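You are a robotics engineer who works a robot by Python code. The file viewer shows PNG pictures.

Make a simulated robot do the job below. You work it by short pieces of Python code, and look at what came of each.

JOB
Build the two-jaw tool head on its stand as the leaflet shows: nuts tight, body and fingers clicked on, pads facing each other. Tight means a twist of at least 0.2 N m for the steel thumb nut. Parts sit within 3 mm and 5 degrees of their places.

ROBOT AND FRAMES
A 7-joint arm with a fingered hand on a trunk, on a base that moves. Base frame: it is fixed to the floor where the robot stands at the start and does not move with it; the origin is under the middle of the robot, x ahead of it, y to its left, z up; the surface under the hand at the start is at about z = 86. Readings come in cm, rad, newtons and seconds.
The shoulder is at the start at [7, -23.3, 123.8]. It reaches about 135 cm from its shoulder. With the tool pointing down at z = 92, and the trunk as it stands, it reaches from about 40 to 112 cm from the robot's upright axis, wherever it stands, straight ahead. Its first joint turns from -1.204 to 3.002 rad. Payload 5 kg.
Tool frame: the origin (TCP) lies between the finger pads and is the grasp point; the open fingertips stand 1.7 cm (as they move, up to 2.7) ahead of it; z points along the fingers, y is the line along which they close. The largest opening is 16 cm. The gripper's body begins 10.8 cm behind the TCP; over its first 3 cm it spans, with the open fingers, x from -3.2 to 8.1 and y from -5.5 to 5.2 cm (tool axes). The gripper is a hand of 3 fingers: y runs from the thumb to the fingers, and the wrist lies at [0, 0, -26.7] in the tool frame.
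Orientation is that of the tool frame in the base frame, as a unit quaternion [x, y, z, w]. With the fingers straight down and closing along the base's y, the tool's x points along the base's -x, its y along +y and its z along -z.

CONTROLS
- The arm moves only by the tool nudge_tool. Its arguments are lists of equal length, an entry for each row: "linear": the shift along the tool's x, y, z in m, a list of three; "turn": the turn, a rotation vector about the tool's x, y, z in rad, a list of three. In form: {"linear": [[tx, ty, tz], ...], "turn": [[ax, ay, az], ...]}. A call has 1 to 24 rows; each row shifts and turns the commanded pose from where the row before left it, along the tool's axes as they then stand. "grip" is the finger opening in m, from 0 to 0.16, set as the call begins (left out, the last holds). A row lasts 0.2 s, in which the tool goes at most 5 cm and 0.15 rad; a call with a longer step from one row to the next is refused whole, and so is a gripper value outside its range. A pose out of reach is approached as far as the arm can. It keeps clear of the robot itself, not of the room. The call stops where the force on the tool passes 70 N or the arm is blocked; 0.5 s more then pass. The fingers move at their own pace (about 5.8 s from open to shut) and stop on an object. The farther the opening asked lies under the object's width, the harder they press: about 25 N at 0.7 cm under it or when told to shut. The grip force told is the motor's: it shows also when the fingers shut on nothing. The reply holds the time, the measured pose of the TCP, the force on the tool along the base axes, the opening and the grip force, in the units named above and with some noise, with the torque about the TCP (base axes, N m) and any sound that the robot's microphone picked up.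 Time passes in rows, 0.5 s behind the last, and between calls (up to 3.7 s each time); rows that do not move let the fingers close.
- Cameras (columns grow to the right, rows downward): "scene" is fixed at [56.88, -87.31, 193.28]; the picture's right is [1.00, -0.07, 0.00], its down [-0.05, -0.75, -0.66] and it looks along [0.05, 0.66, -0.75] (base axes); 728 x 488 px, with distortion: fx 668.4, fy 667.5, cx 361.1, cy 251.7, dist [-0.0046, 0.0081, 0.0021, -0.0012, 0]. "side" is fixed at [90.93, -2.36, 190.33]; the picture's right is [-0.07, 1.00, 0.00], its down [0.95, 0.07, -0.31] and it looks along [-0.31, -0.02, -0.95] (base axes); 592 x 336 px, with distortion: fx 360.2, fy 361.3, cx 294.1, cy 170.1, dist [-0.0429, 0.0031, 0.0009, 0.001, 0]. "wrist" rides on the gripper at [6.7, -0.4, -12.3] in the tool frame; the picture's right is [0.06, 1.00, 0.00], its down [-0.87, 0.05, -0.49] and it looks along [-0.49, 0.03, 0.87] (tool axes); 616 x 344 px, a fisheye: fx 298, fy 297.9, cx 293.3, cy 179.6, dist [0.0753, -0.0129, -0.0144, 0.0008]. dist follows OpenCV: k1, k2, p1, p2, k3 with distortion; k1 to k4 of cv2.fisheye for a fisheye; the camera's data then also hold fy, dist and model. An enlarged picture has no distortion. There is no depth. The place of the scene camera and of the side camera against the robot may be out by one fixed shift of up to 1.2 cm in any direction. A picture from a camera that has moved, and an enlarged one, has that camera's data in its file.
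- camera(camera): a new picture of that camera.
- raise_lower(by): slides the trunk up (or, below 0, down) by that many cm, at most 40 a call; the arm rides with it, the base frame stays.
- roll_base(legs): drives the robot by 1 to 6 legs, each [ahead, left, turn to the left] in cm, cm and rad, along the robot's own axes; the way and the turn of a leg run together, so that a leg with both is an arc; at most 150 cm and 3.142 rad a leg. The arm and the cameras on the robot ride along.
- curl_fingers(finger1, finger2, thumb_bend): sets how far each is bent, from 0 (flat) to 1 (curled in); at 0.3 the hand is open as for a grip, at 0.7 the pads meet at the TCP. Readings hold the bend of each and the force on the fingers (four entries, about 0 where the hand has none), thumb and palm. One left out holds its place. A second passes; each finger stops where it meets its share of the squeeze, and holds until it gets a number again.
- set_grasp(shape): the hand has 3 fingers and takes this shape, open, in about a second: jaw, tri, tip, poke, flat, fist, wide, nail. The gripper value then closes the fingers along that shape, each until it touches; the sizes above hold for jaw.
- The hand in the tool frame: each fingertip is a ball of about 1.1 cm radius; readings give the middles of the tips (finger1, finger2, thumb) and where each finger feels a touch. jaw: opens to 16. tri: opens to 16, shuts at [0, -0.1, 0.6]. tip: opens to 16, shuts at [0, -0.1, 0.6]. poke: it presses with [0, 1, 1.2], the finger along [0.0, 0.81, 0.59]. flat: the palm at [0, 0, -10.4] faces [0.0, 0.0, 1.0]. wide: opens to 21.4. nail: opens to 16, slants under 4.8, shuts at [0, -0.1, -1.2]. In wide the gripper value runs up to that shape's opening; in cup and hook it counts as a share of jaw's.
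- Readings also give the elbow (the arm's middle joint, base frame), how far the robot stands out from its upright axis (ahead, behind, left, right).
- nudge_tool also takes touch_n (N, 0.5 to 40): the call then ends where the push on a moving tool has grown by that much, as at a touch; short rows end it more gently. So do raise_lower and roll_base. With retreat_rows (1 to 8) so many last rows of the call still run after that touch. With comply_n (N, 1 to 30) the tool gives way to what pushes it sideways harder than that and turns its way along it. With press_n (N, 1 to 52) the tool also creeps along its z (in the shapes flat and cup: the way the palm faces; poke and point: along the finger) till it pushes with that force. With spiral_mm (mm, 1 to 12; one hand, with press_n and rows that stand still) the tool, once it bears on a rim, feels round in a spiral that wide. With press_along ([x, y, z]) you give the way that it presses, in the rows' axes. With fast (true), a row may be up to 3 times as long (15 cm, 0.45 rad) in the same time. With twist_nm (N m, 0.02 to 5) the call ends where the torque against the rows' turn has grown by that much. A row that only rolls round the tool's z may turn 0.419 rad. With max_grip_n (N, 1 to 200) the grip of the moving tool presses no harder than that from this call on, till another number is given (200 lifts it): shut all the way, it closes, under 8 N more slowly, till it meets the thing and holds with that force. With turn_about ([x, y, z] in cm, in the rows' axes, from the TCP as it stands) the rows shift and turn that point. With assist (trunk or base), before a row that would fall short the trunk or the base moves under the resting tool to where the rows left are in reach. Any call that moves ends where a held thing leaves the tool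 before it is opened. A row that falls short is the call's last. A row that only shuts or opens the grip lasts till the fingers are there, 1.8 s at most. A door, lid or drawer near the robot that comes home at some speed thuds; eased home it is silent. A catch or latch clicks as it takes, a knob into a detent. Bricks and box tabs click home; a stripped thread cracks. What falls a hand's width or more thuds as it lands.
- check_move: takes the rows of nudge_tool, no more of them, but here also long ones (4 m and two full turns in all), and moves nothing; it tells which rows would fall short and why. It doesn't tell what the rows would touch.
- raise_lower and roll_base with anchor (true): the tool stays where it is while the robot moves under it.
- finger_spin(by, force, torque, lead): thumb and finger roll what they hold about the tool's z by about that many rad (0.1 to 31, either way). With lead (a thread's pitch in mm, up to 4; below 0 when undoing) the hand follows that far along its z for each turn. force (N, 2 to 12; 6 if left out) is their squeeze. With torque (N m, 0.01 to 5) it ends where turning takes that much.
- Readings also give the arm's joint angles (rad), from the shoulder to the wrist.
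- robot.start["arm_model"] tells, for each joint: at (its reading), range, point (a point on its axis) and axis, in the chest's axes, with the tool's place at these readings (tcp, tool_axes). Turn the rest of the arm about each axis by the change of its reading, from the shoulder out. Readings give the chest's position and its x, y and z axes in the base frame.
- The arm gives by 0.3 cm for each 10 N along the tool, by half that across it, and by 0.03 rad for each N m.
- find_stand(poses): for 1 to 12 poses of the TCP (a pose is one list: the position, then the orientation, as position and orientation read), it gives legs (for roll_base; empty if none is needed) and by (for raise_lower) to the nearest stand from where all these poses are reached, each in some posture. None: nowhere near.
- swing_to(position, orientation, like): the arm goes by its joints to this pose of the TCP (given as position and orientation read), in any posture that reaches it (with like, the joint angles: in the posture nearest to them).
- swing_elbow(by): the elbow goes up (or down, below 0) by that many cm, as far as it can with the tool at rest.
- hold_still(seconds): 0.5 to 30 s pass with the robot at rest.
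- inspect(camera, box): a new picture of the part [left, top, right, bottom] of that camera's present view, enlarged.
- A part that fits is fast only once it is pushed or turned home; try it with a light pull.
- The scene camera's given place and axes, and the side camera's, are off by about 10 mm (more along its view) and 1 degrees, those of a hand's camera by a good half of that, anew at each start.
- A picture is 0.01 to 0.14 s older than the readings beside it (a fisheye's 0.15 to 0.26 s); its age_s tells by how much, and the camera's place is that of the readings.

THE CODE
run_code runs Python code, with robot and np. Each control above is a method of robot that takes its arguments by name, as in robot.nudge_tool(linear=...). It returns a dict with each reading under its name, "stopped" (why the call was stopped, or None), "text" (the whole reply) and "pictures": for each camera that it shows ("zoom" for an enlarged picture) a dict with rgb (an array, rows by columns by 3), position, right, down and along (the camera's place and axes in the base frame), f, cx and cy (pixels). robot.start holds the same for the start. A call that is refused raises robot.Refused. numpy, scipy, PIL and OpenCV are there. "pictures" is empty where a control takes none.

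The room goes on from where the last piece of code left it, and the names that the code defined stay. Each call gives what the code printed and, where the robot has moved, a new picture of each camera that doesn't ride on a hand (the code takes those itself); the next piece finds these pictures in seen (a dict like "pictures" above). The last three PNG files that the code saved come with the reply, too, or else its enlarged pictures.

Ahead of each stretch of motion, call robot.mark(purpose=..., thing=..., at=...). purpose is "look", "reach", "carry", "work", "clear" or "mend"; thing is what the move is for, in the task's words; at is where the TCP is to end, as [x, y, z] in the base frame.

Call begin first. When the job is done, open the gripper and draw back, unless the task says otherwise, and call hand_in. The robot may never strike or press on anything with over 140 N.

Request:
begin()

```text
The code runs in /workdir/runs/start0.
time: 0.0
position: [64.4, 25.97, 119.97]
orientation: [0.0, 1.0, 0.0, -0.001]
wrist_force: [0.6, -0.7, -0.4]
torque: [0.0, 0.01, -0.04]
finger_gap: 15.99
gripper_force: 0.1
shape: jaw
bend: [0.3, 0.3, 0.3]
finger forces: [0.0, 0.1, 0.0, 0.0, 0.0, 0.0]
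fingertips: [[1.49, 8.99, 0.64], [-1.49, 8.96, 0.72], [-0.03, -9.22, 0.53]]
joint angles: [2.194, -0.063, -1.679, 1.513, -1.461, 0.627, 1.576]
elbow: [52.51, -16.42, 156.03]
trunk travel left (down, up): [-62.8, 31.2]
robot x, y, heading: [0.09, 0.19, 0.002]
stands out: [69.6, 28.0, 36.2, 30.7]
chest position: [0.55, -0.16, 123.72]
chest axes: [[1.0, 0.0, -0.0044], [0.0, 1.0, 0.0007], [0.0044, -0.0007, 1.0]]
at 0 s; pictures: scene, side
```

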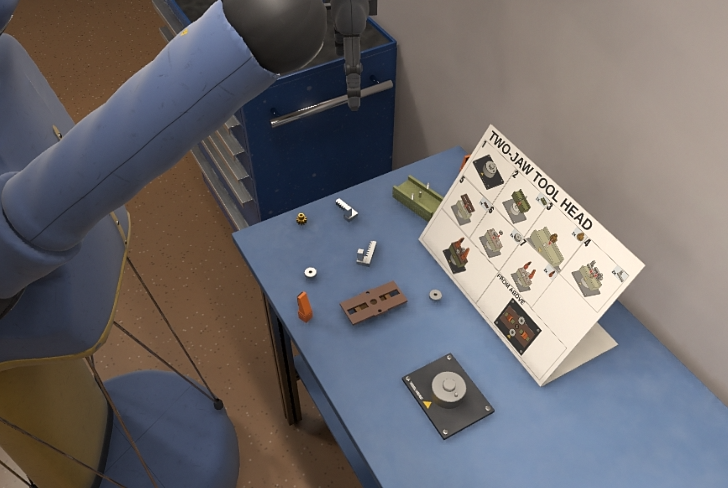

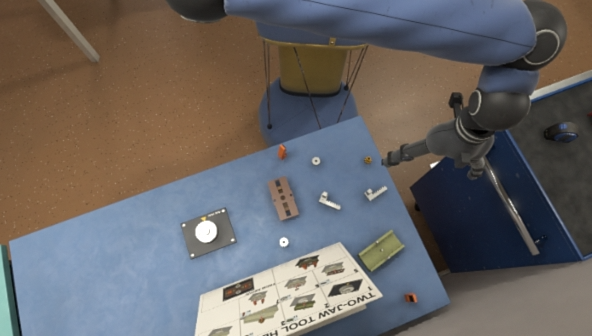

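```python
import json
from PIL import Image
print({k:(v if k!='pictures' else list(v.keys())) for k,v in robot.start.items()})
r=robot.inspect(camera="scene", box=[410,115,655,395])
z=r['pictures']['zoom']
print({k:(v if k!='rgb' else v.shape) for k,v in z.items()})
print(r['text'])
```

```text
{'stopped': None, 'text': 'time: 0.0\nposition: [64.4, 25.97, 119.97]\norientation: [0.0, 1.0, 0.0, -0.001]\nwrist_force: [0.6, -0.7, -0.4]\ntorque: [0.0, 0.01, -0.04]\nfinger_gap: 15.99\ngripper_force: 0.1\nshape: jaw\nbend: [0.3, 0.3, 0.3]\nfinger forces: [0.0, 0.1, 0.0, 0.0, 0.0, 0.0]\nfingertips: [[1.49, 8.99, 0.64], [-1.49, 8.96, 0.72], [-0.03, -9.22, 0.53]]\njoint angles: [2.194, -0.063, -1.679, 1.513, -1.461, 0.627, 1.576]\nelbow: [52.51, -16.42, 156.03]\ntrunk travel left (down, up): [-62.8, 31.2]\nrobot x, y, heading: [0.09, 0.19, 0.002]\nstands out: [69.6, 28.0, 36.2, 30.7]\nchest position: [0.55, -0.16, 123.72]\nchest axes: [[1.0, 0.0, -0.0044], [0.0, 1.0, 0.0007], [0.0044, -0.0007, 1.0]]', 'time': 0.0, 'position': [64.4, 25.97, 119.97], 'orientation': [0.0, 1.0, 0.0, -0.001], 'wrist_force': [0.6, -0.7, -0.4], 'torque': [0.0, 0.01, -0.04], 'finger_gap': 15.99, 'gripper_force': 0.1, 'shape': 'jaw', 'bend': [0.3, 0.3, 0.3], 'finger forces': [0.0, 0.1, 0.0, 0.0, 0.0, 0.0], 'fingertips': [[1.49, 8.99, 0.64], [-1.49, 8.96, 0.72], [-0.03, -9.22, 0.53]], 'joint angles': [2.194, -0.063, -1.679, 1.513, -1.461, 0.627, 1.576], 'elbow': [52.51, -16.42, 156.03], 'trunk travel left (down, up)': [-62.8, 31.2], 'robot x, y, heading': [0.09, 0.19, 0.002], 'stands out': [69.6, 28.0, 36.2, 30.7], 'chest position': [0.55, -0.16, 123.72], 'chest axes': [[1.0, 0.0, -0.0044], [0.0, 1.0, 0.0007], [0.0044, -0.0007, 1.0]], 'pictures': ['scene', 'wrist', 'side'], 'arm_model': {'at': [2.19423, -0.06213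, -1.67918, 1.5125, -1.46049, 0.62622, 1.57533], 'range': [[-1.15192, 2.96706], [-0.40143, 2.56563], [-2.56563, 2.56563], [0.03491, 2.51327], [-1.46608, 1.46608], [-2.00713, 2.00713], [-3.00197, 3.00197]], 'point': [[6.46, -14.44, 0.09], [6.46, -23.24, 0.1], [20.07, -22.19, 9.97], [51.87, -15.99, 32.55], [57.48, 26.19, 30.97], [63.06, 26.2, 23.38], [63.11, 26.2, 17.88]], 'axis': [[0.0, -1.0, 0.0007], [0.5874, -0.0005, -0.8093], [0.8078, 0.0624, 0.5862], [-0.5894, 0.1084, 0.8006], [0.8056, 0.0044, 0.5925], [-0.0045, 1.0, -0.0013], [0.0078, -0.0013, -1.0]], 'slides': [False, False, False, False, False, False, False], 'tcp': [63.27, 26.17, -3.29], 'tool_axes': [[-1.0, -0.0001, -0.0078], [0.0, 1.0, -0.0013], [0.0078, -0.0013, -1.0]]}}
{'position': array([ 56.88, -87.31, 193.28]), 'right': array([ 0.9974, -0.0723,  0.    ]), 'down': array([-0.0543, -0.7498, -0.6595]), 'along': array([ 0.0476,  0.6577, -0.7517]), 'f': 1154.8, 'cx': 67.0, 'cy': 237.5, 'age_s': 0.019, 'rgb': (485, 728, 3)}
1.73 times; it has an f, cx and cy of its own
at 0 s; pictures: 002_zoom.png
```

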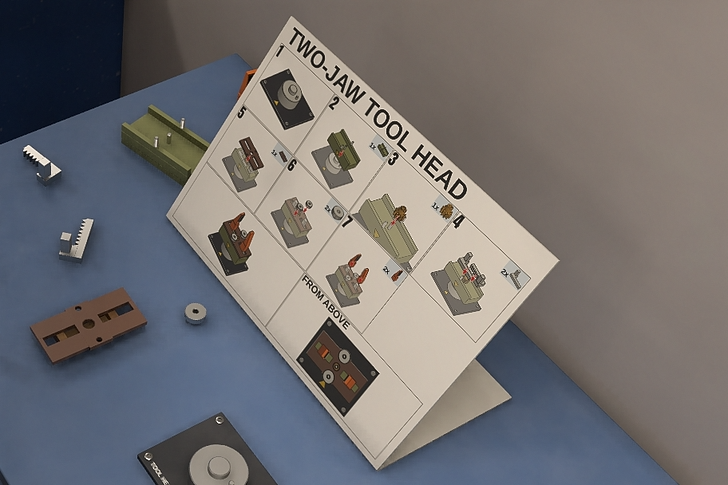

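```python
import cv2
def zoom(cam, box):
    r=robot.inspect(camera=cam, box=[float(b) for b in box]); return r['pictures']['zoom']
def zc(cam,u,v,s=6):
    W,H={'scene':(728,488),'side':(592,336),'wrist':(616,344)}[cam]
    w,h=W/s,H/s
    u=min(max(u,w/2),W-w/2); v=min(max(v,h/2),H-h/2)
    return zoom(cam,[u-w/2,v-h/2,u+w/2,v+h/2])
def ray(p,u,v):
    fy=p.get('fy',p['f'])
    if 'dist' in p and p['dist'] is not None:
        K=np.array([[p['f'],0,p['cx']],[0,fy,p['cy']],[0,0,1.]])
        pt=np.array([[[u,v]]],float)
        if 'fish' in str(p.get('model')):
            x,y=cv2.fisheye.undistortPoints(pt,K,np.array(p['dist'],float))[0,0]
        else:
            x,y=cv2.undistortPoints(pt,K,np.array(p['dist'],float))[0,0]
    else:
        x=(u-p['cx'])/p['f']; y=(v-p['cy'])/fy
    d=x*np.array(p['right'])+y*np.array(p['down'])+np.array(p['along'])
    return np.array(p['position'],float), d/np.linalg.norm(d)
def onz(p,u,v,z):
    o,d=ray(p,u,v); return o+d*(z-o[2])/d[2]
def proj(p,P):
    P=np.atleast_2d(np.array(P,float))-np.array(p['position'])
    c=np.stack([P@np.array(p['right']),P@np.array(p['down']),P@np.array(p['along'])],1)
    fy=p.get('fy',p['f'])
    K=np.array([[p['f'],0,p['cx']],[0,fy,p['cy']],[0,0,1.]])
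    if 'dist' in p and p['dist'] is not None:
        if 'fish' in str(p.get('model')):
            return cv2.fisheye.projectPoints(c[:,None,:].copy(),np.zeros(3),np.zeros(3),K,np.array(p['dist'],float))[0][:,0]
        return cv2.projectPoints(c,np.zeros(3),np.zeros(3),K,np.array(p['dist'],float))[0][:,0]
    return np.stack([p['f']*c[:,0]/c[:,2]+p['cx'],fy*c[:,1]/c[:,2]+p['cy']],1)
def tri(obs):
    A=np.zeros((3,3));b=np.zeros(3);R=[]
    for p,u,v in obs:
        o,d=ray(p,u,v);M=np.eye(3)-np.outer(d,d);A+=M;b+=M@o;R.append((o,M))
    X=np.linalg.solve(A,b)
    return X,[round(float(np.linalg.norm(M@(X-o))),3) for o,M in R]
def save(name,rgb,s=1):
    im=Image.fromarray(rgb)
    if s!=1: im=im.resize((int(im.width*s),int(im.height*s)),Image.LANCZOS)
    im.save(name)
np.set_printoptions(precision=3,suppress=True)
z0=z
# leaflet corners in z0
C=np.array([[291,16],[559,261],[377,470],[166,215]],float)
Wd,Hd=2000,1500
Cn=(C-[z0['cx'],z0['cy']])/z0['f']
Hm=cv2.getPerspectiveTransform(np.float32([[0,0],[Wd,0],[Wd,Hd],[0,Hd]]),np.float32(Cn))
out=np.zeros((Hd,Wd,3),np.float32);wt=np.zeros((Hd,Wd),np.float32)
for u in (470,540,610):
    for v in (155,215,275,335,360):
        p=zc('scene',u,v,6)
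        K=np.array([[p['f'],0,p['cx']],[0,p['f'],p['cy']],[0,0,1]])
        w=cv2.warpPerspective(p['rgb'].astype(np.float32),K@Hm,(Wd,Hd),flags=cv2.INTER_CUBIC|cv2.WARP_INVERSE_MAP)
        m=np.zeros(p['rgb'].shape[:2],np.float32);m[4:-4,4:-4]=1
        m=cv2.warpPerspective(m,K@Hm,(Wd,Hd),flags=cv2.INTER_LINEAR|cv2.WARP_INVERSE_MAP)
        out+=w*m[...,None];wt+=m
leaf=np.clip(out/np.maximum(wt,1e-6)[...,None],0,255).astype(np.uint8)
save('leaf.png',leaf,0.75)
print(p['f'])
```

```text
3975.9
at 0 s; pictures: leaf.png
```

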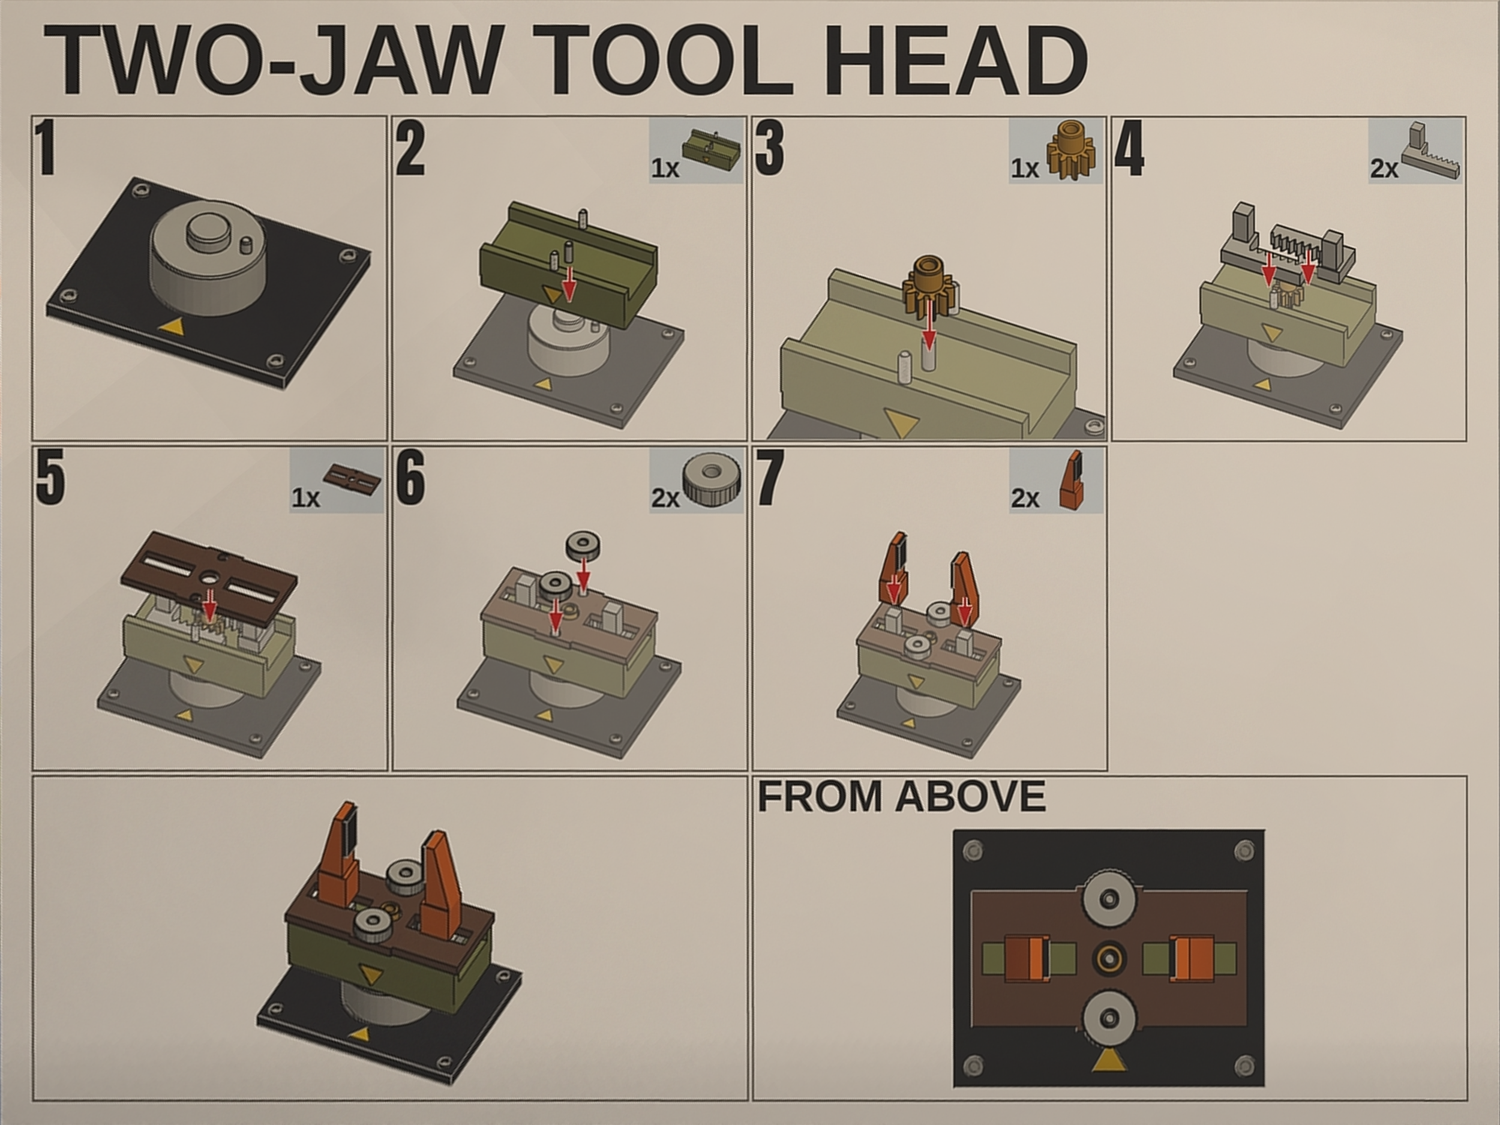

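```python
save('a.png',leaf[150:590,1480:1960],2.5)
save('b.png',leaf[590:1030,40:1000],1.6)
save('c.png',leaf[1080:1470,1240:1720],2.5)
```

```text
at 0 s; pictures: a.png, b.png, c.png
```

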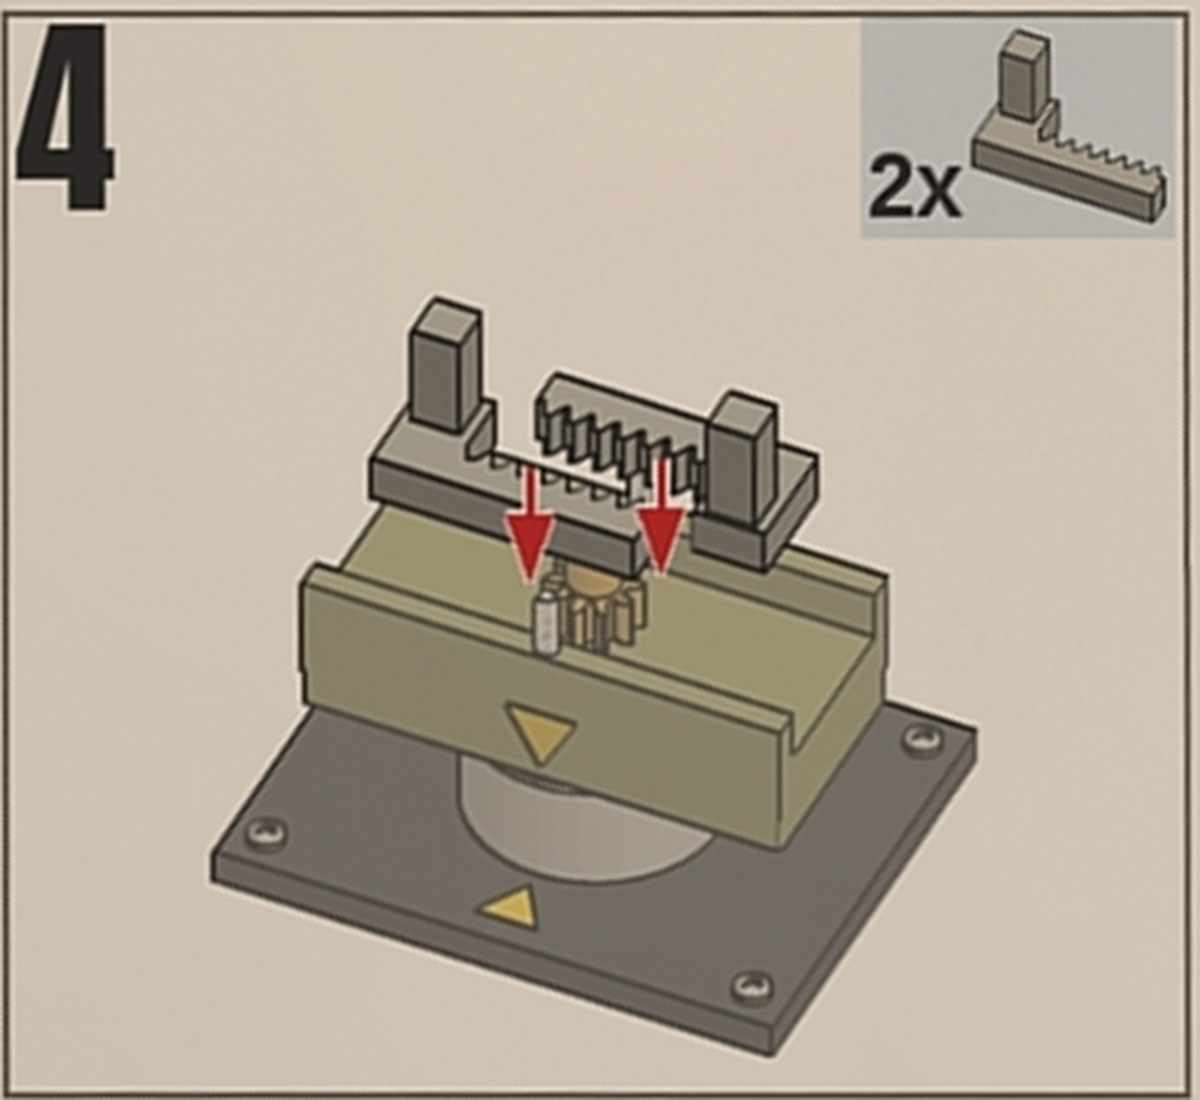

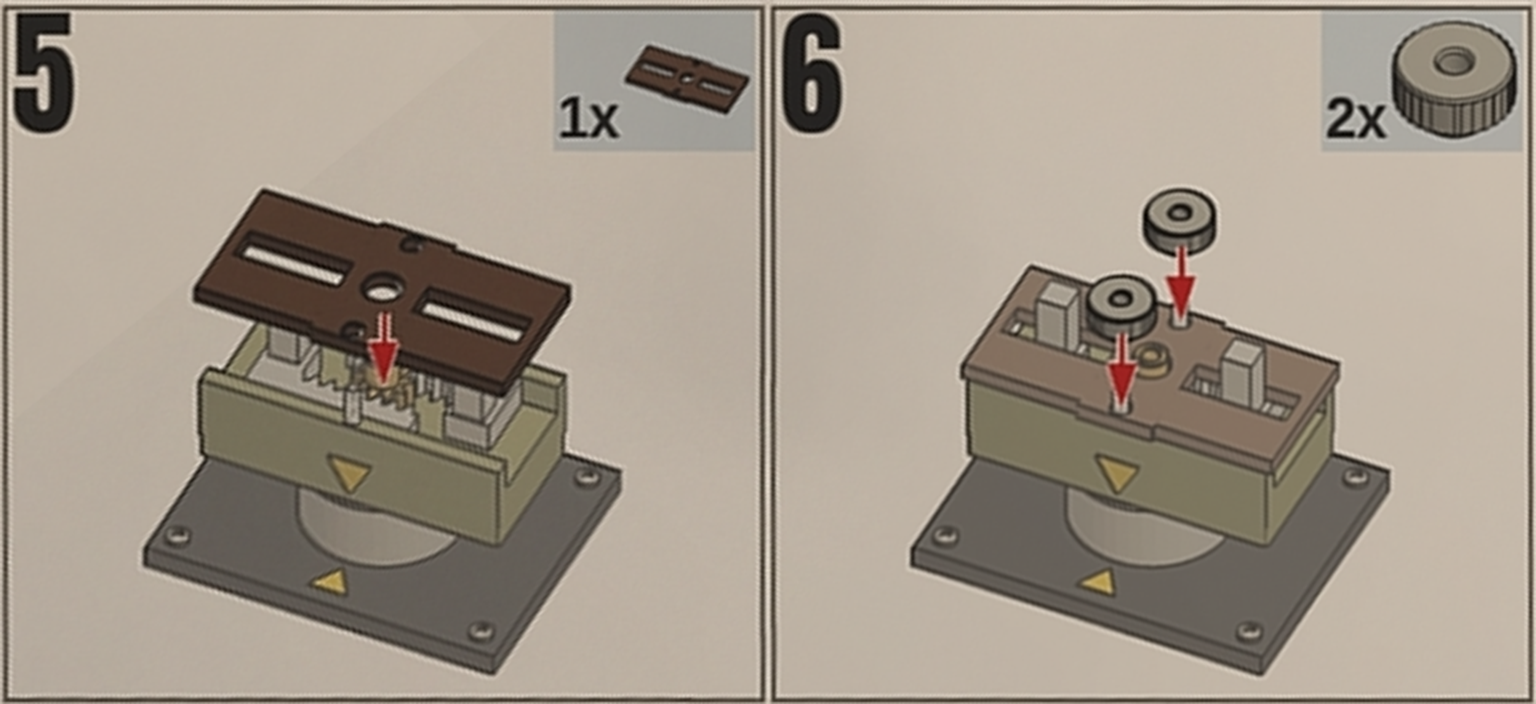

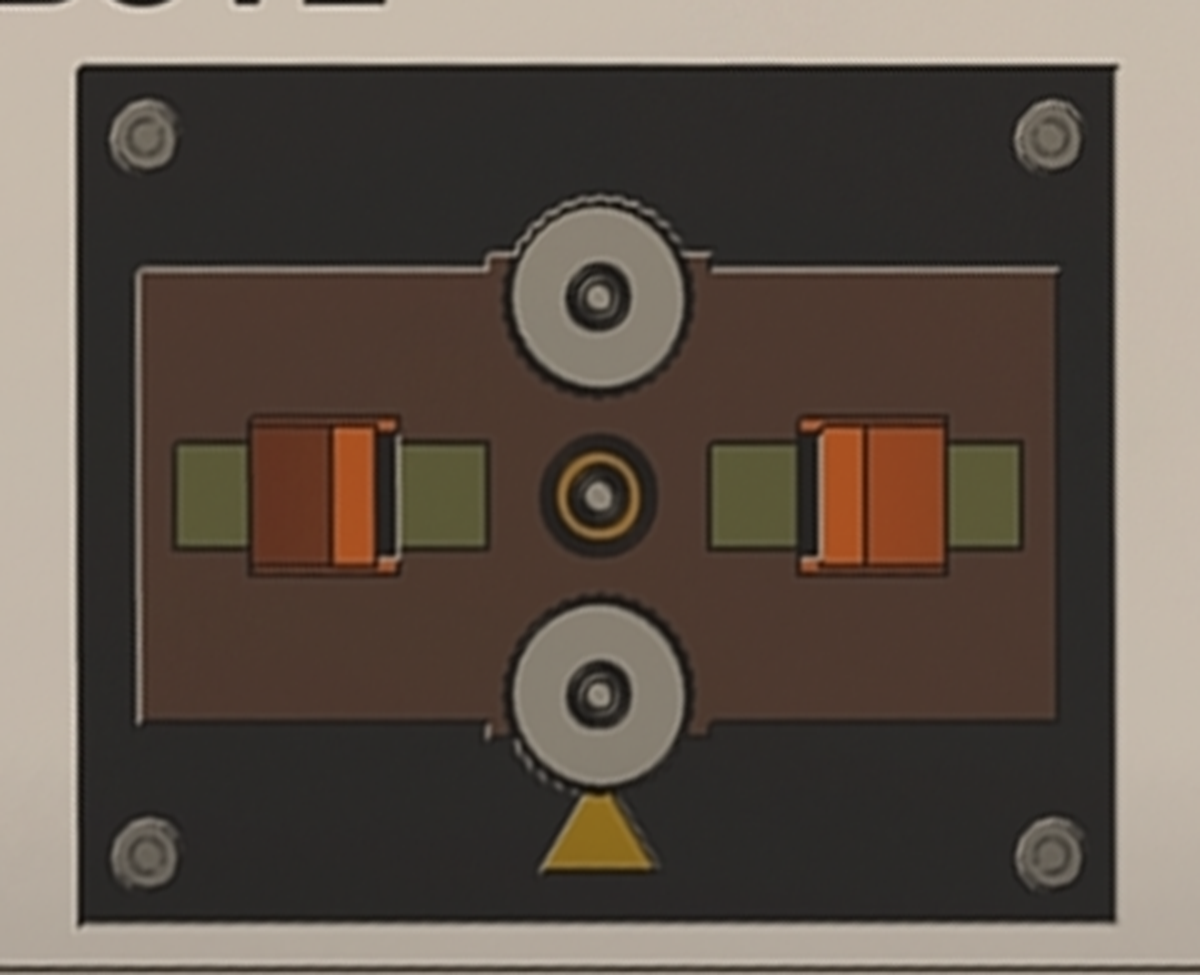

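```python
S={};D={}
for n,(u,v) in dict(stand=(448,395),cover=(374,302),rackA=(355,230),gear=(305,245),fingA=(305,295),body=(430,185),nutB=(435,295)).items():
    S[n]=zc('scene',u,v,6)
for n,(u,v) in dict(stand=(208,232),cover=(283,199),racks=(352,197),gear=(345,162),fingA=(295,157),body=(382,251),nutB=(284,241),fingB=(410,297)).items():
    D[n]=zc('side',u,v,6)
def mont(L,cols):
    h=max(a.shape[0] for a in L);w=max(a.shape[1] for a in L)
    rows=(len(L)+cols-1)//cols
    M=np.zeros((rows*h,cols*w,3),np.uint8)
    for i,a in enumerate(L): M[(i//cols)*h:(i//cols)*h+a.shape[0],(i%cols)*w:(i%cols)*w+a.shape[1]]=a
    return M
save('a.png',mont([S[k]['rgb'] for k in ['stand','cover','rackA','gear']],2))
save('b.png',mont([S[k]['rgb'] for k in ['fingA','body','nutB']]+[robot.start['pictures']['wrist']['rgb']],2))
save('c.png',mont([D[k]['rgb'] for k in D],2))
```

```text
at 0 s; pictures: a.png, b.png, c.png
```

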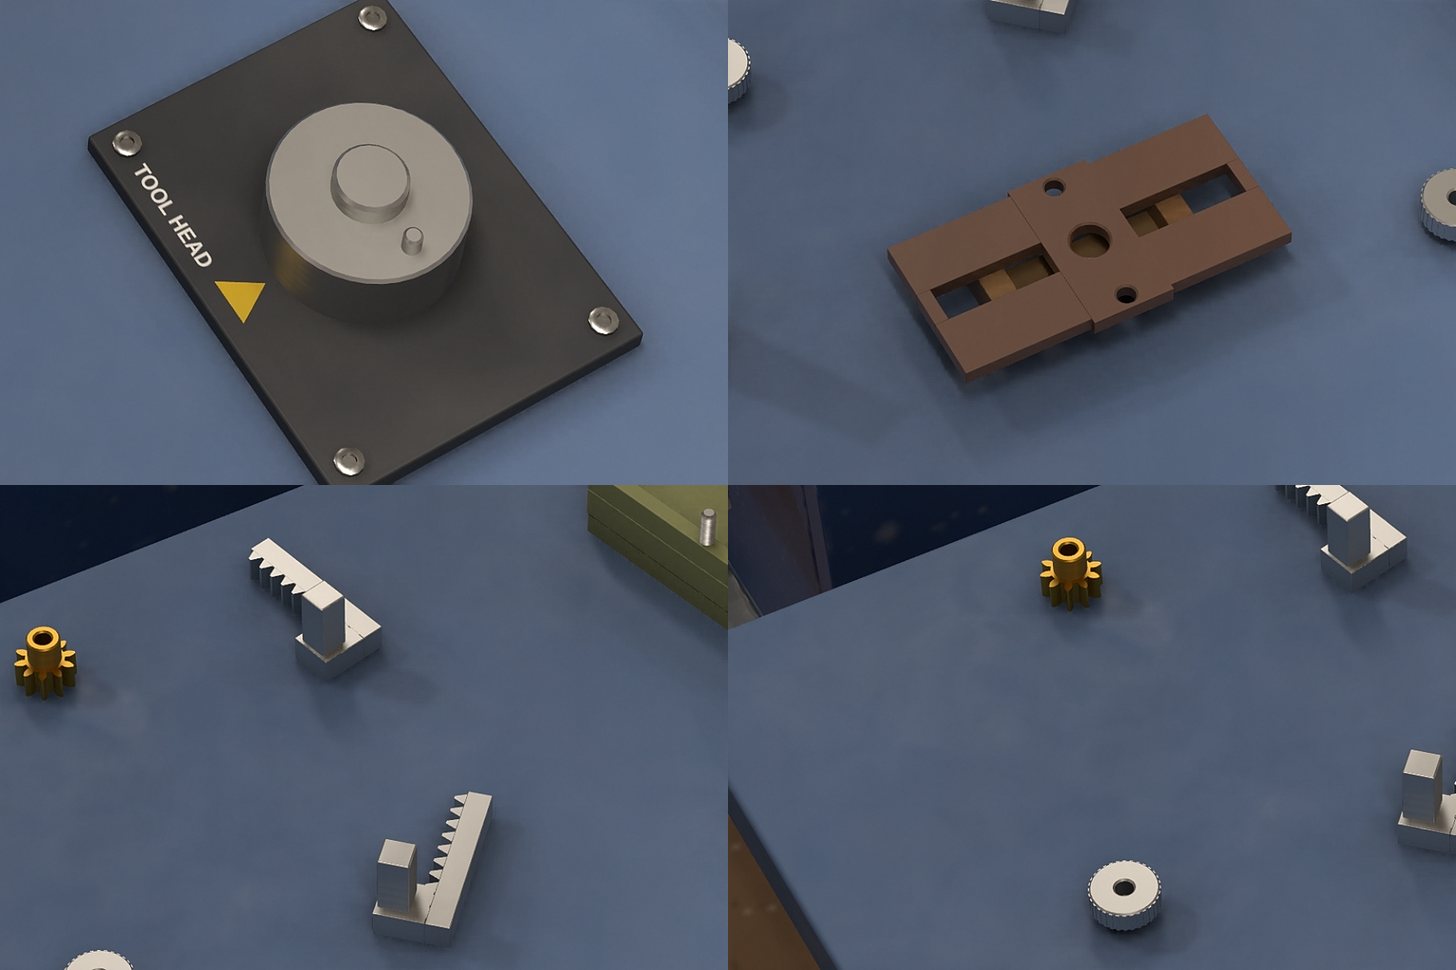

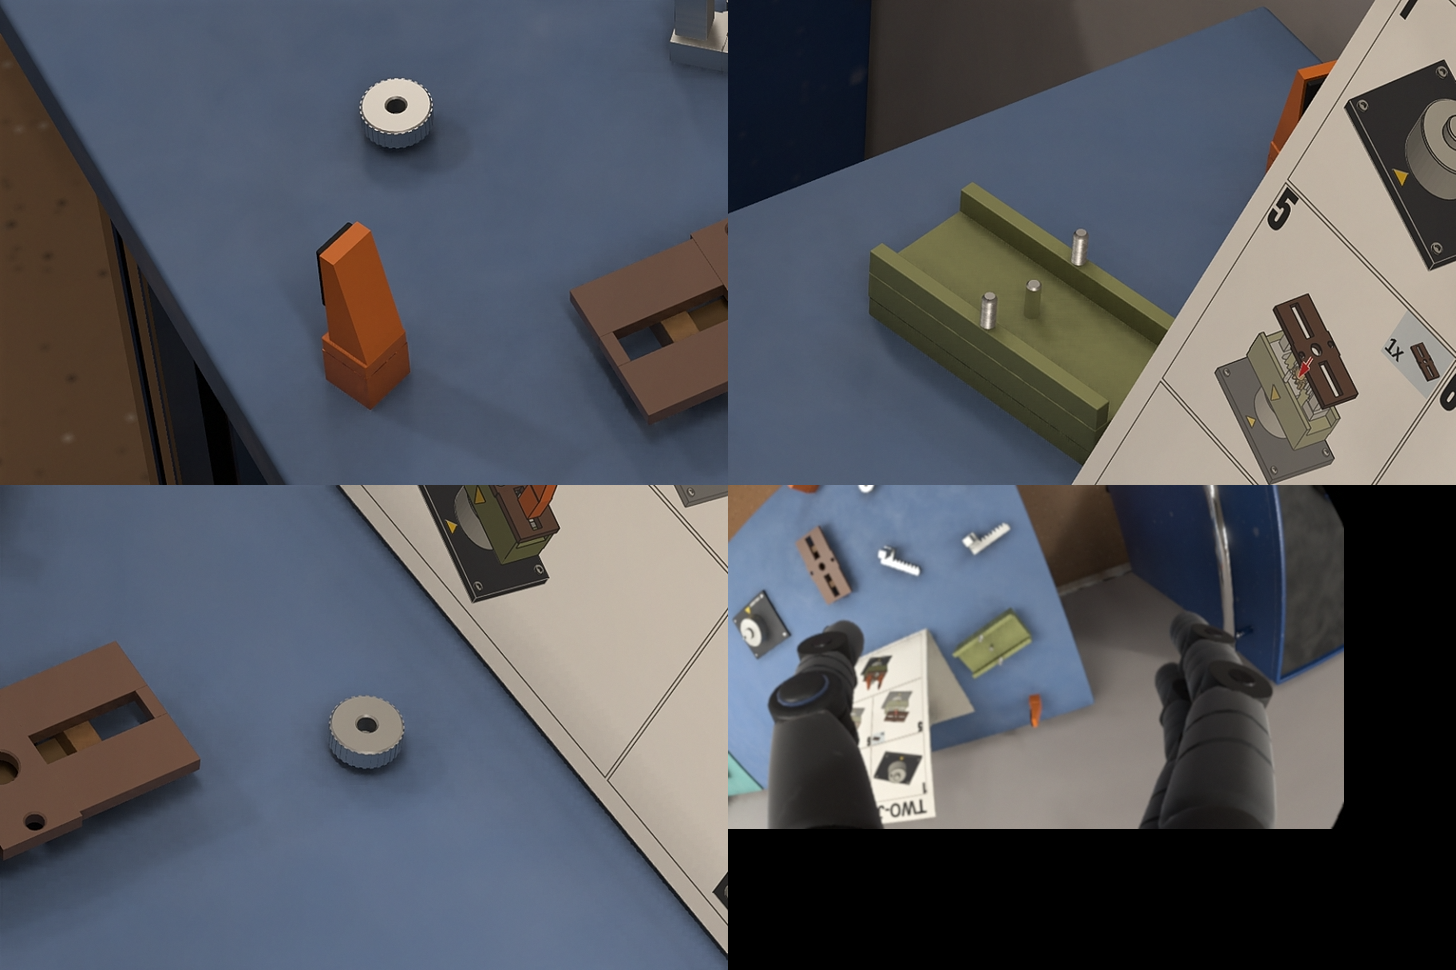

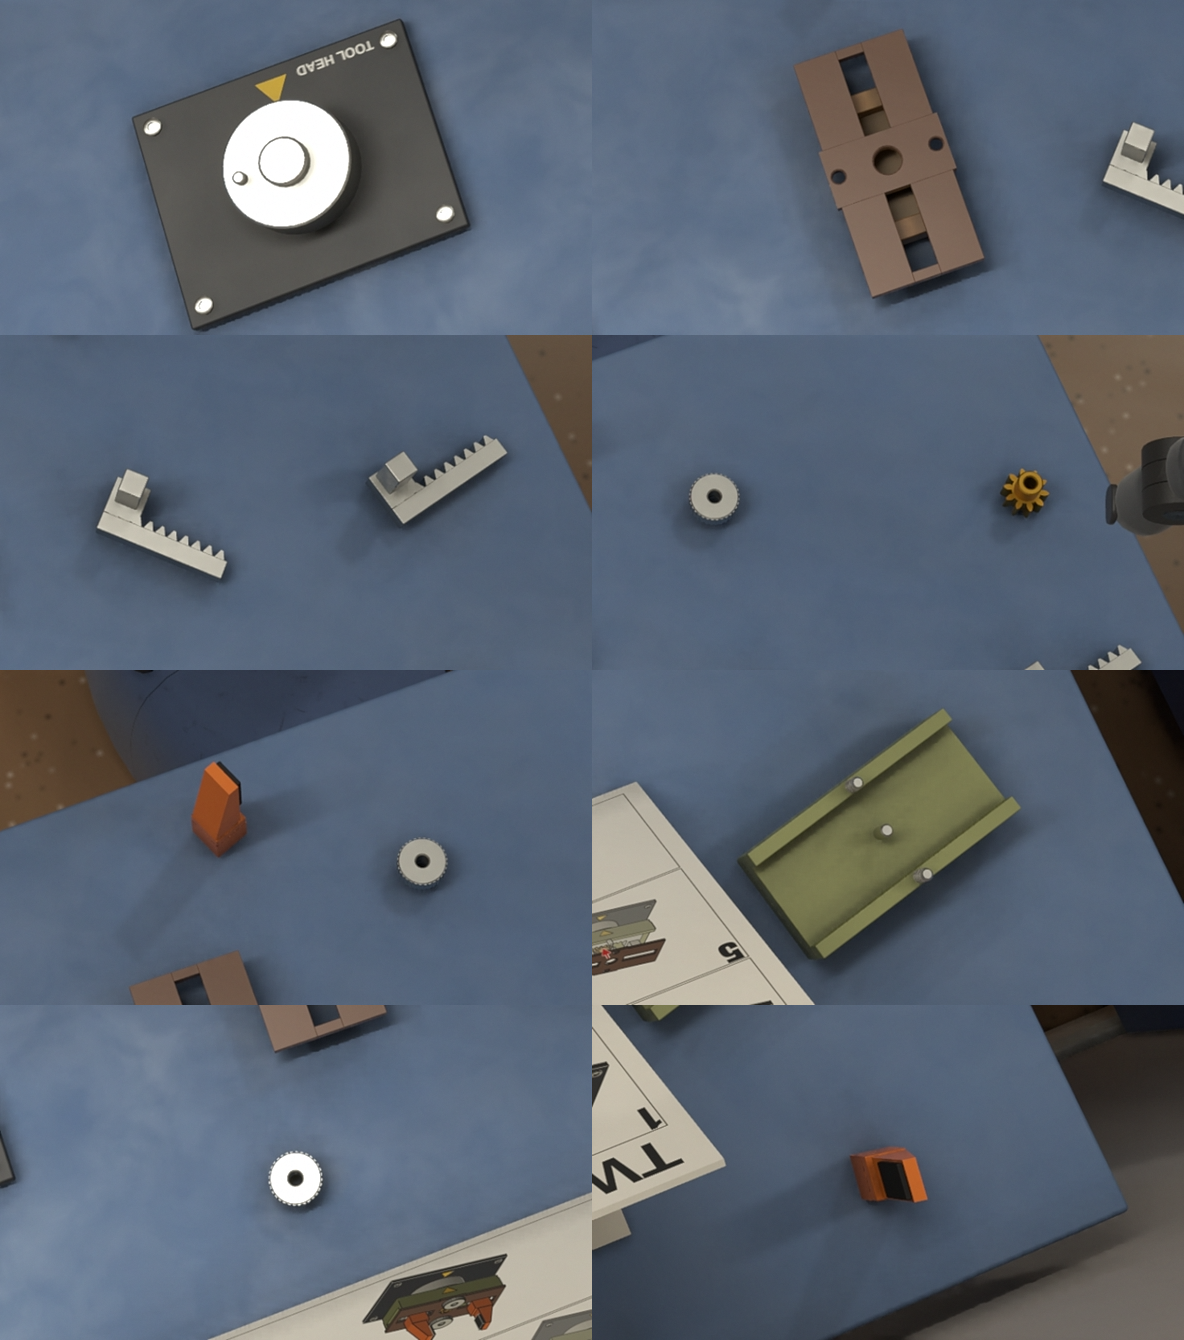

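```python
r=robot.camera(camera='wrist'); w0=r['pictures']['wrist']
print({k:(v if k!='rgb' else v.shape) for k,v in w0.items()}); print(r['text']); print(r.keys())
W0={}
for n,(u,v,s) in dict(body=(265,160,4),racks=(215,65,3),cover=(100,80,4),fingB=(308,225,6),stand=(40,140,4)).items():
    W0[n]=zc('wrist',u,v,s)
    print(n,{k:(v if k!='rgb' else v.shape) for k,v in W0[n].items()})
save('a.png',mont([W0[k]['rgb'] for k in W0],2))
save('b.png',w0['rgb'],2)
```

```text
{'position': array([ 57.7 ,  25.42, 132.02]), 'right': array([-0.063,  0.998,  0.001]), 'down': array([0.87 , 0.054, 0.491]), 'along': array([ 0.49 ,  0.032, -0.871]), 'f': 298.0, 'cx': 293.3, 'cy': 179.6, 'fy': 297.9, 'dist': array([ 0.075, -0.013, -0.014,  0.001]), 'model': 'fisheye', 'age_s': 0.214, 'rgb': (344, 616, 3)}
taken
dict_keys(['stopped', 'text', 'taken', 'pictures'])
body {'position': array([ 57.7 ,  25.42, 132.02]), 'right': array([-0.063,  0.998,  0.001]), 'down': array([0.87 , 0.054, 0.491]), 'along': array([ 0.49 ,  0.032, -0.871]), 'f': 1149.0, 'cx': 424.3, 'cy': 387.4, 'age_s': 0.214, 'rgb': (616, 616, 3)}
racks {'position': array([ 57.7 ,  25.42, 132.02]), 'right': array([-0.063,  0.998,  0.001]), 'down': array([0.87 , 0.054, 0.491]), 'along': array([ 0.49 ,  0.032, -0.871]), 'f': 729.1, 'cx': 550.4, 'cy': 640.3, 'age_s': 0.214, 'rgb': (616, 616, 3)}
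cover {'position': array([ 57.7 ,  25.42, 132.02]), 'right': array([-0.063,  0.998,  0.001]), 'down': array([0.87 , 0.054, 0.491]), 'along': array([ 0.49 ,  0.032, -0.871]), 'f': 681.9, 'cx': 895.8, 'cy': 612.3, 'age_s': 0.214, 'rgb': (616, 616, 3)}
fingB {'position': array([ 57.7 ,  25.42, 132.02]), 'right': array([-0.063,  0.998,  0.001]), 'down': array([0.87 , 0.054, 0.491]), 'along': array([ 0.49 ,  0.032, -0.871]), 'f': 1745.3, 'cx': 218.2, 'cy': 35.3, 'age_s': 0.214, 'rgb': (616, 616, 3)}
stand {'position': array([ 57.7 ,  25.42, 132.02]), 'right': array([-0.063,  0.998,  0.001]), 'down': array([0.87 , 0.054, 0.491]), 'along': array([ 0.49 ,  0.032, -0.871]), 'f': 665.7, 'cx': 946.0, 'cy': 435.7, 'age_s': 0.214, 'rgb': (616, 616, 3)}
at 0 s; pictures: a.png, b.png
```

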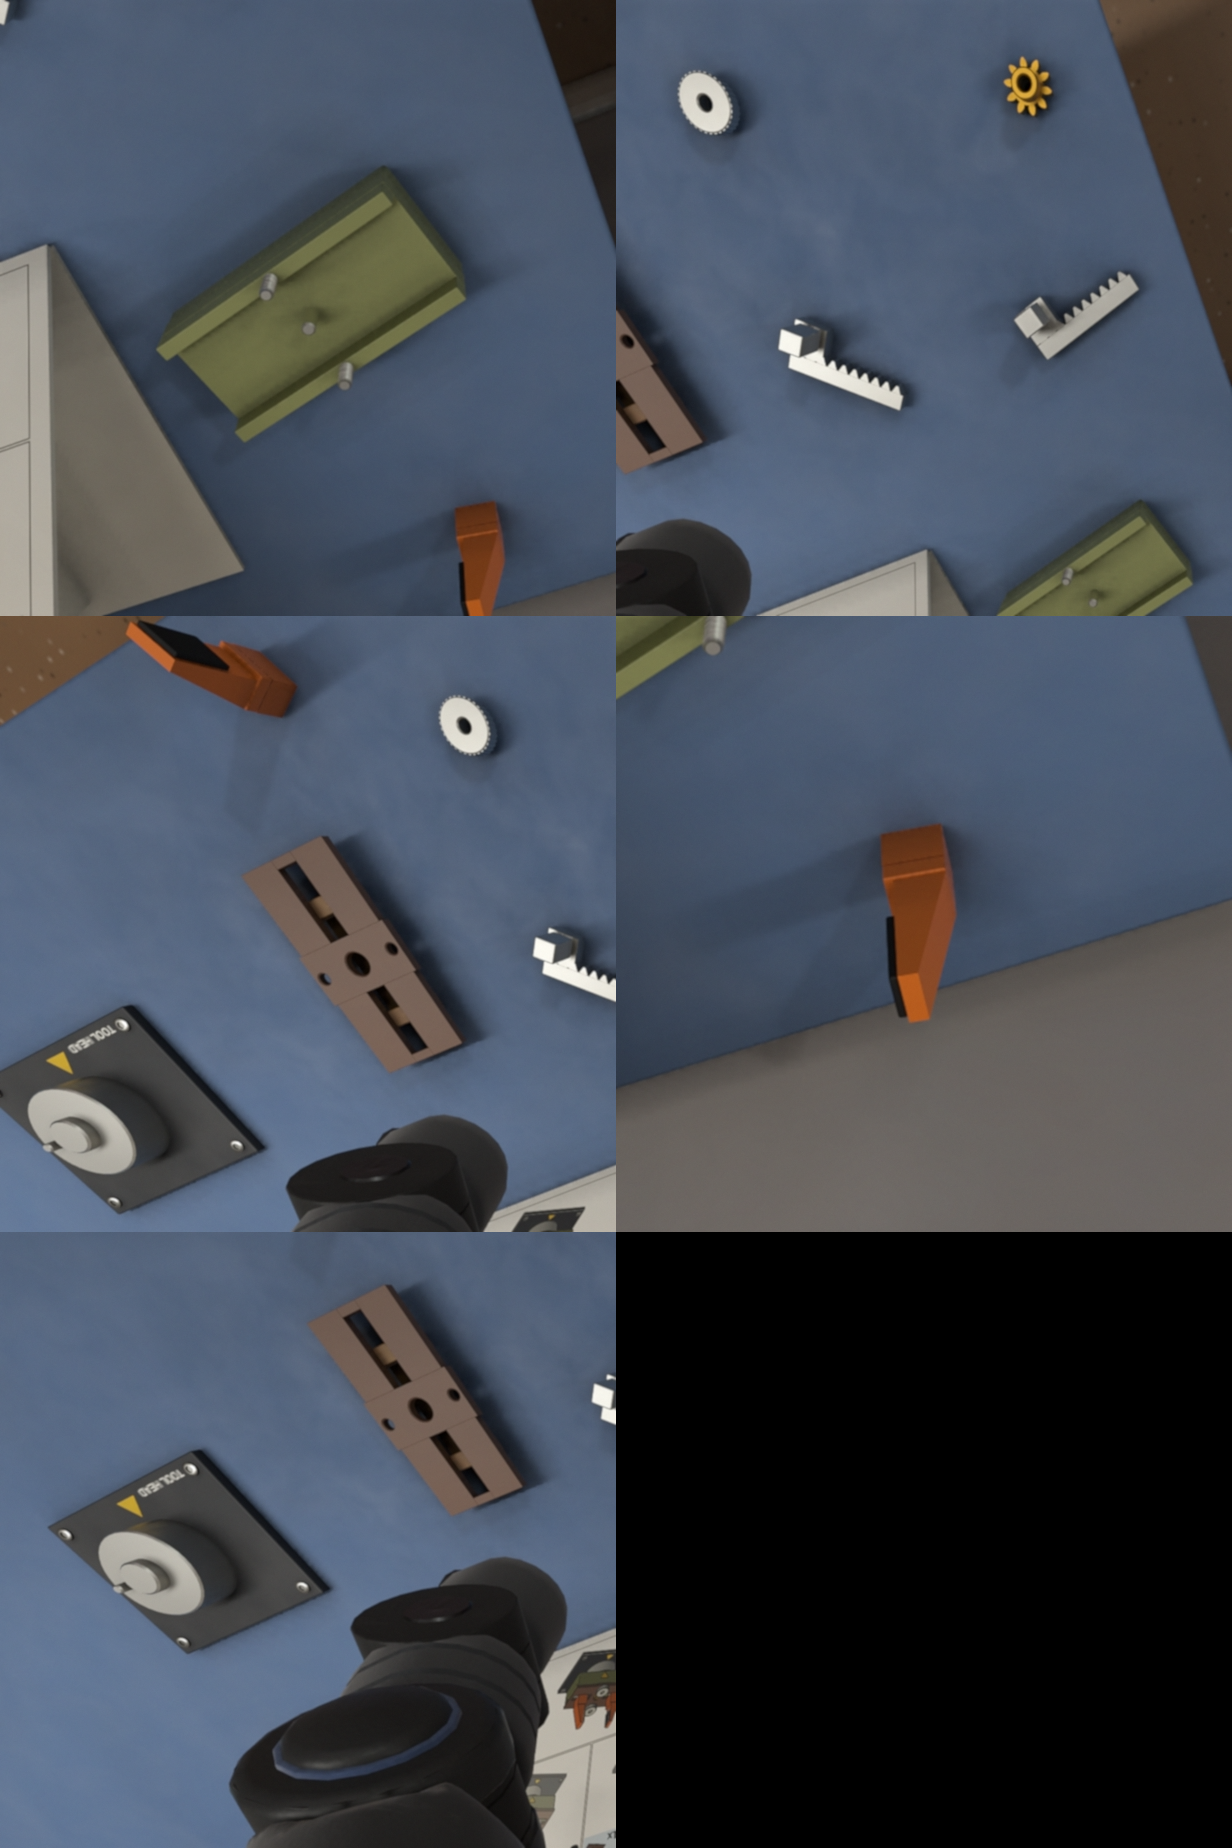

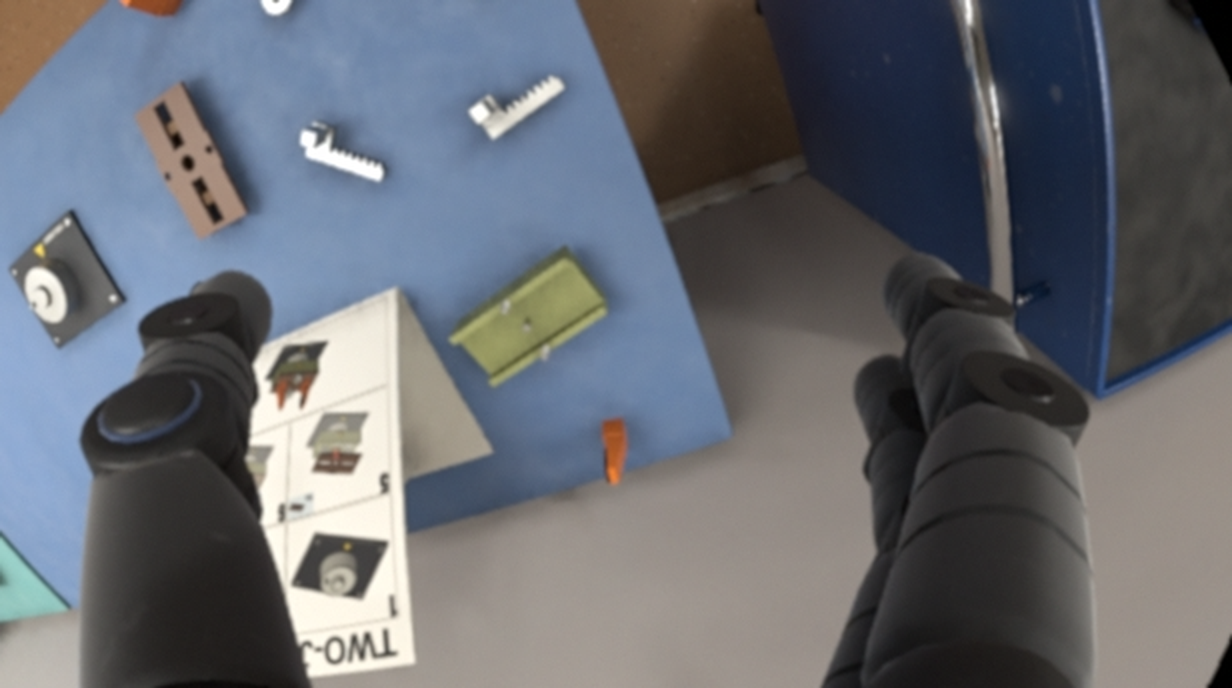

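```python
from scipy.optimize import least_squares
from scipy.spatial.transform import Rotation as Rot
OBS=[] # (cam, pic, name, u, v)
def add(cam,p,d):
    for k,(u,v) in d.items(): OBS.append((cam,p,k,u,v))
add('scene',S['stand'],dict(sBL=(372,16),sFL=(127,142),sBR=(603,320),sFR=(349,460),boss=(371.5,176),pin=(413,235)))
add('scene',S['cover'],dict(c1=(160,249),c2=(480,115),c3=(563,232),c4=(237,373),ch1=(325.5,186),ch2=(398.5,295),cc=(362,240)))
add('scene',S['rackA'],dict(gear=(43,152.5),r2=(322,112),r1=(398,365)))
add('scene',S['gear'],dict(nutA=(396,402)))
add('scene',S['body'],dict(st1=(261.5,296),st2=(352.5,233),ax=(306,285)))
add('scene',S['nutB'],dict(nutB=(367,239)))
add('side',D['stand'],dict(sFL=(388,40),sFR=(152,127),sBL=(445,213),sBR=(203,305),boss=(283,160),pin=(238.5,177)))
add('side',D['cover'],dict(c4=(203,66),c1=(311,30),c2=(392,259),c3=(280,297),ch2=(246.5,177),ch1=(344,143.5),cc=(296,160)))
add('side',D['racks'],dict(r1=(133,147),r2=(401,132)))
add('side',D['gear'],dict(nutA=(122,161),gear=(438,147)))
add('side',D['body'],dict(st1=(265,113),st2=(335,204),ax=(295,160)))
add('side',D['nutB'],dict(nutB=(295,173)))
add('wrist',W0['body'],dict(st1=(266,293),st2=(345,383),ax=(309,328)))
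add('wrist',W0['racks'],dict(nutA=(89.5,103),gear=(408,83),r1=(175,342),r2=(413,322)))
add('wrist',W0['cover'],dict(cc=(357.5,348),ch2=(324,363),ch1=(391.5,332.5),sFL=(122,409),sBL=(236,529),sBR=(114,586)))
names=sorted({o[2] for o in OBS})
for n in names:
    print(n,*tri([(o[1],o[3],o[4]) for o in OBS if o[2]==n]))
def corr(p,x):
    q=dict(p); B=np.stack([p['right'],p['down'],p['along']],1)
    U,_,Vt=np.linalg.svd(B);B=U@Vt
    q['position']=np.array(p['position'])+B@x[:3]
    B2=B@Rot.from_rotvec(x[3:6]).as_matrix()
    q['right'],q['down'],q['along']=B2.T
    return q
cams=['scene','side','wrist']
def BA(OBS):
    names=sorted({o[2] for o in OBS})
    X0=np.array([tri([(o[1],o[3],o[4]) for o in OBS if o[2]==n])[0] for n in names])
    def f(x):
        cx={c:x[6*i:6*i+6] for i,c in enumerate(cams)};X=x[18:].reshape(-1,3);r=[]
        for c,p,n,u,v in OBS:
            r+=list((proj(corr(p,cx[c]),X[names.index(n)])[0]-[u,v])/0.7)
        for c,s in zip(cams,(1,1,.5)):
            r+=list(cx[c][:3]/(s*0.9))+list(cx[c][3:]/(s*0.012))
        return np.array(r)
    s=least_squares(f,np.r_[np.zeros(18),X0.ravel()])
    return {c:s.x[6*i:6*i+6] for i,c in enumerate(cams)},dict(zip(names,s.x[18:].reshape(-1,3))),s
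CX,PT,s=BA(OBS)
print(CX,np.sqrt(np.mean(s.fun**2)))
for n in PT: print(n,PT[n])
```

```text
ax [79.162 21.771 88.16 ] [0.887, 0.485, 0.563]
boss [ 77.321 -28.193  88.63 ] [0.483, 0.483]
c1 [58.839 -6.998 85.949] [0.46, 0.46]
c2 [70.227 -2.11  86.024] [0.539, 0.539]
c3 [72.485 -7.429 86.161] [0.549, 0.549]
c4 [ 61.112 -12.281  86.02 ] [0.478, 0.478]
cc [65.901 -7.449 86.782] [0.733, 0.382, 0.411]
ch1 [64.872 -5.111 86.752] [0.741, 0.397, 0.391]
ch2 [66.924 -9.81  86.814] [0.748, 0.388, 0.42]
gear [51.587 18.031 86.218] [0.553, 0.419, 0.173]
nutA [53.343  1.746 85.908] [0.599, 0.44, 0.26]
nutB [78.436 -5.969 85.664] [0.559, 0.559]
pin [ 78.248 -30.197  88.569] [0.493, 0.493]
r1 [64.157  4.894 88.172] [0.677, 0.366, 0.33]
r2 [62.318 18.117 87.61 ] [0.742, 0.398, 0.361]
sBL [ 79.091 -20.803  86.022] [0.782, 0.347, 0.461]
sBR [ 84.267 -31.765  86.114] [0.81, 0.301, 0.535]
sFL [ 70.837 -24.752  86.022] [0.754, 0.342, 0.454]
sFR [ 75.763 -35.663  85.536] [0.474, 0.474]
st1 [77.181 20.119 89.236] [0.885, 0.501, 0.519]
st2 [81.124 23.389 89.247] [0.913, 0.535, 0.572]
{'scene': array([ 0.942, -0.868, -0.274,  0.001, -0.002,  0.007]), 'side': array([ 0.348, -0.509, -0.189,  0.   ,  0.002, -0.005]), 'wrist': array([-0.172, -0.261,  0.173, -0.003,  0.002,  0.007])} 0.494216038012859
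ax [79.064 21.971 89.177]
boss [ 77.488 -27.602  89.509]
c1 [59.139 -6.57  87.333]
c2 [70.429 -1.717 87.332]
c3 [72.663 -6.975 87.363]
c4 [ 61.375 -11.792  87.302]
cc [65.898 -6.812 87.452]
ch1 [64.879 -4.483 87.49 ]
ch2 [66.908 -9.162 87.431]
gear [51.904 18.287 87.77 ]
nutA [53.516  2.35  86.93 ]
nutB [78.578 -5.519 86.795]
pin [ 78.407 -29.596  89.415]
r1 [64.213  5.405 89.16 ]
r2 [62.41  18.372 88.968]
sBL [ 79.022 -20.184  86.406]
sBR [ 84.179 -31.167  86.319]
sFL [ 70.785 -24.06   86.381]
sFR [ 75.918 -35.029  86.344]
st1 [77.091 20.345 90.267]
st2 [81.015 23.566 90.229]
at 0 s; pictures: none, as the robot has not moved
```

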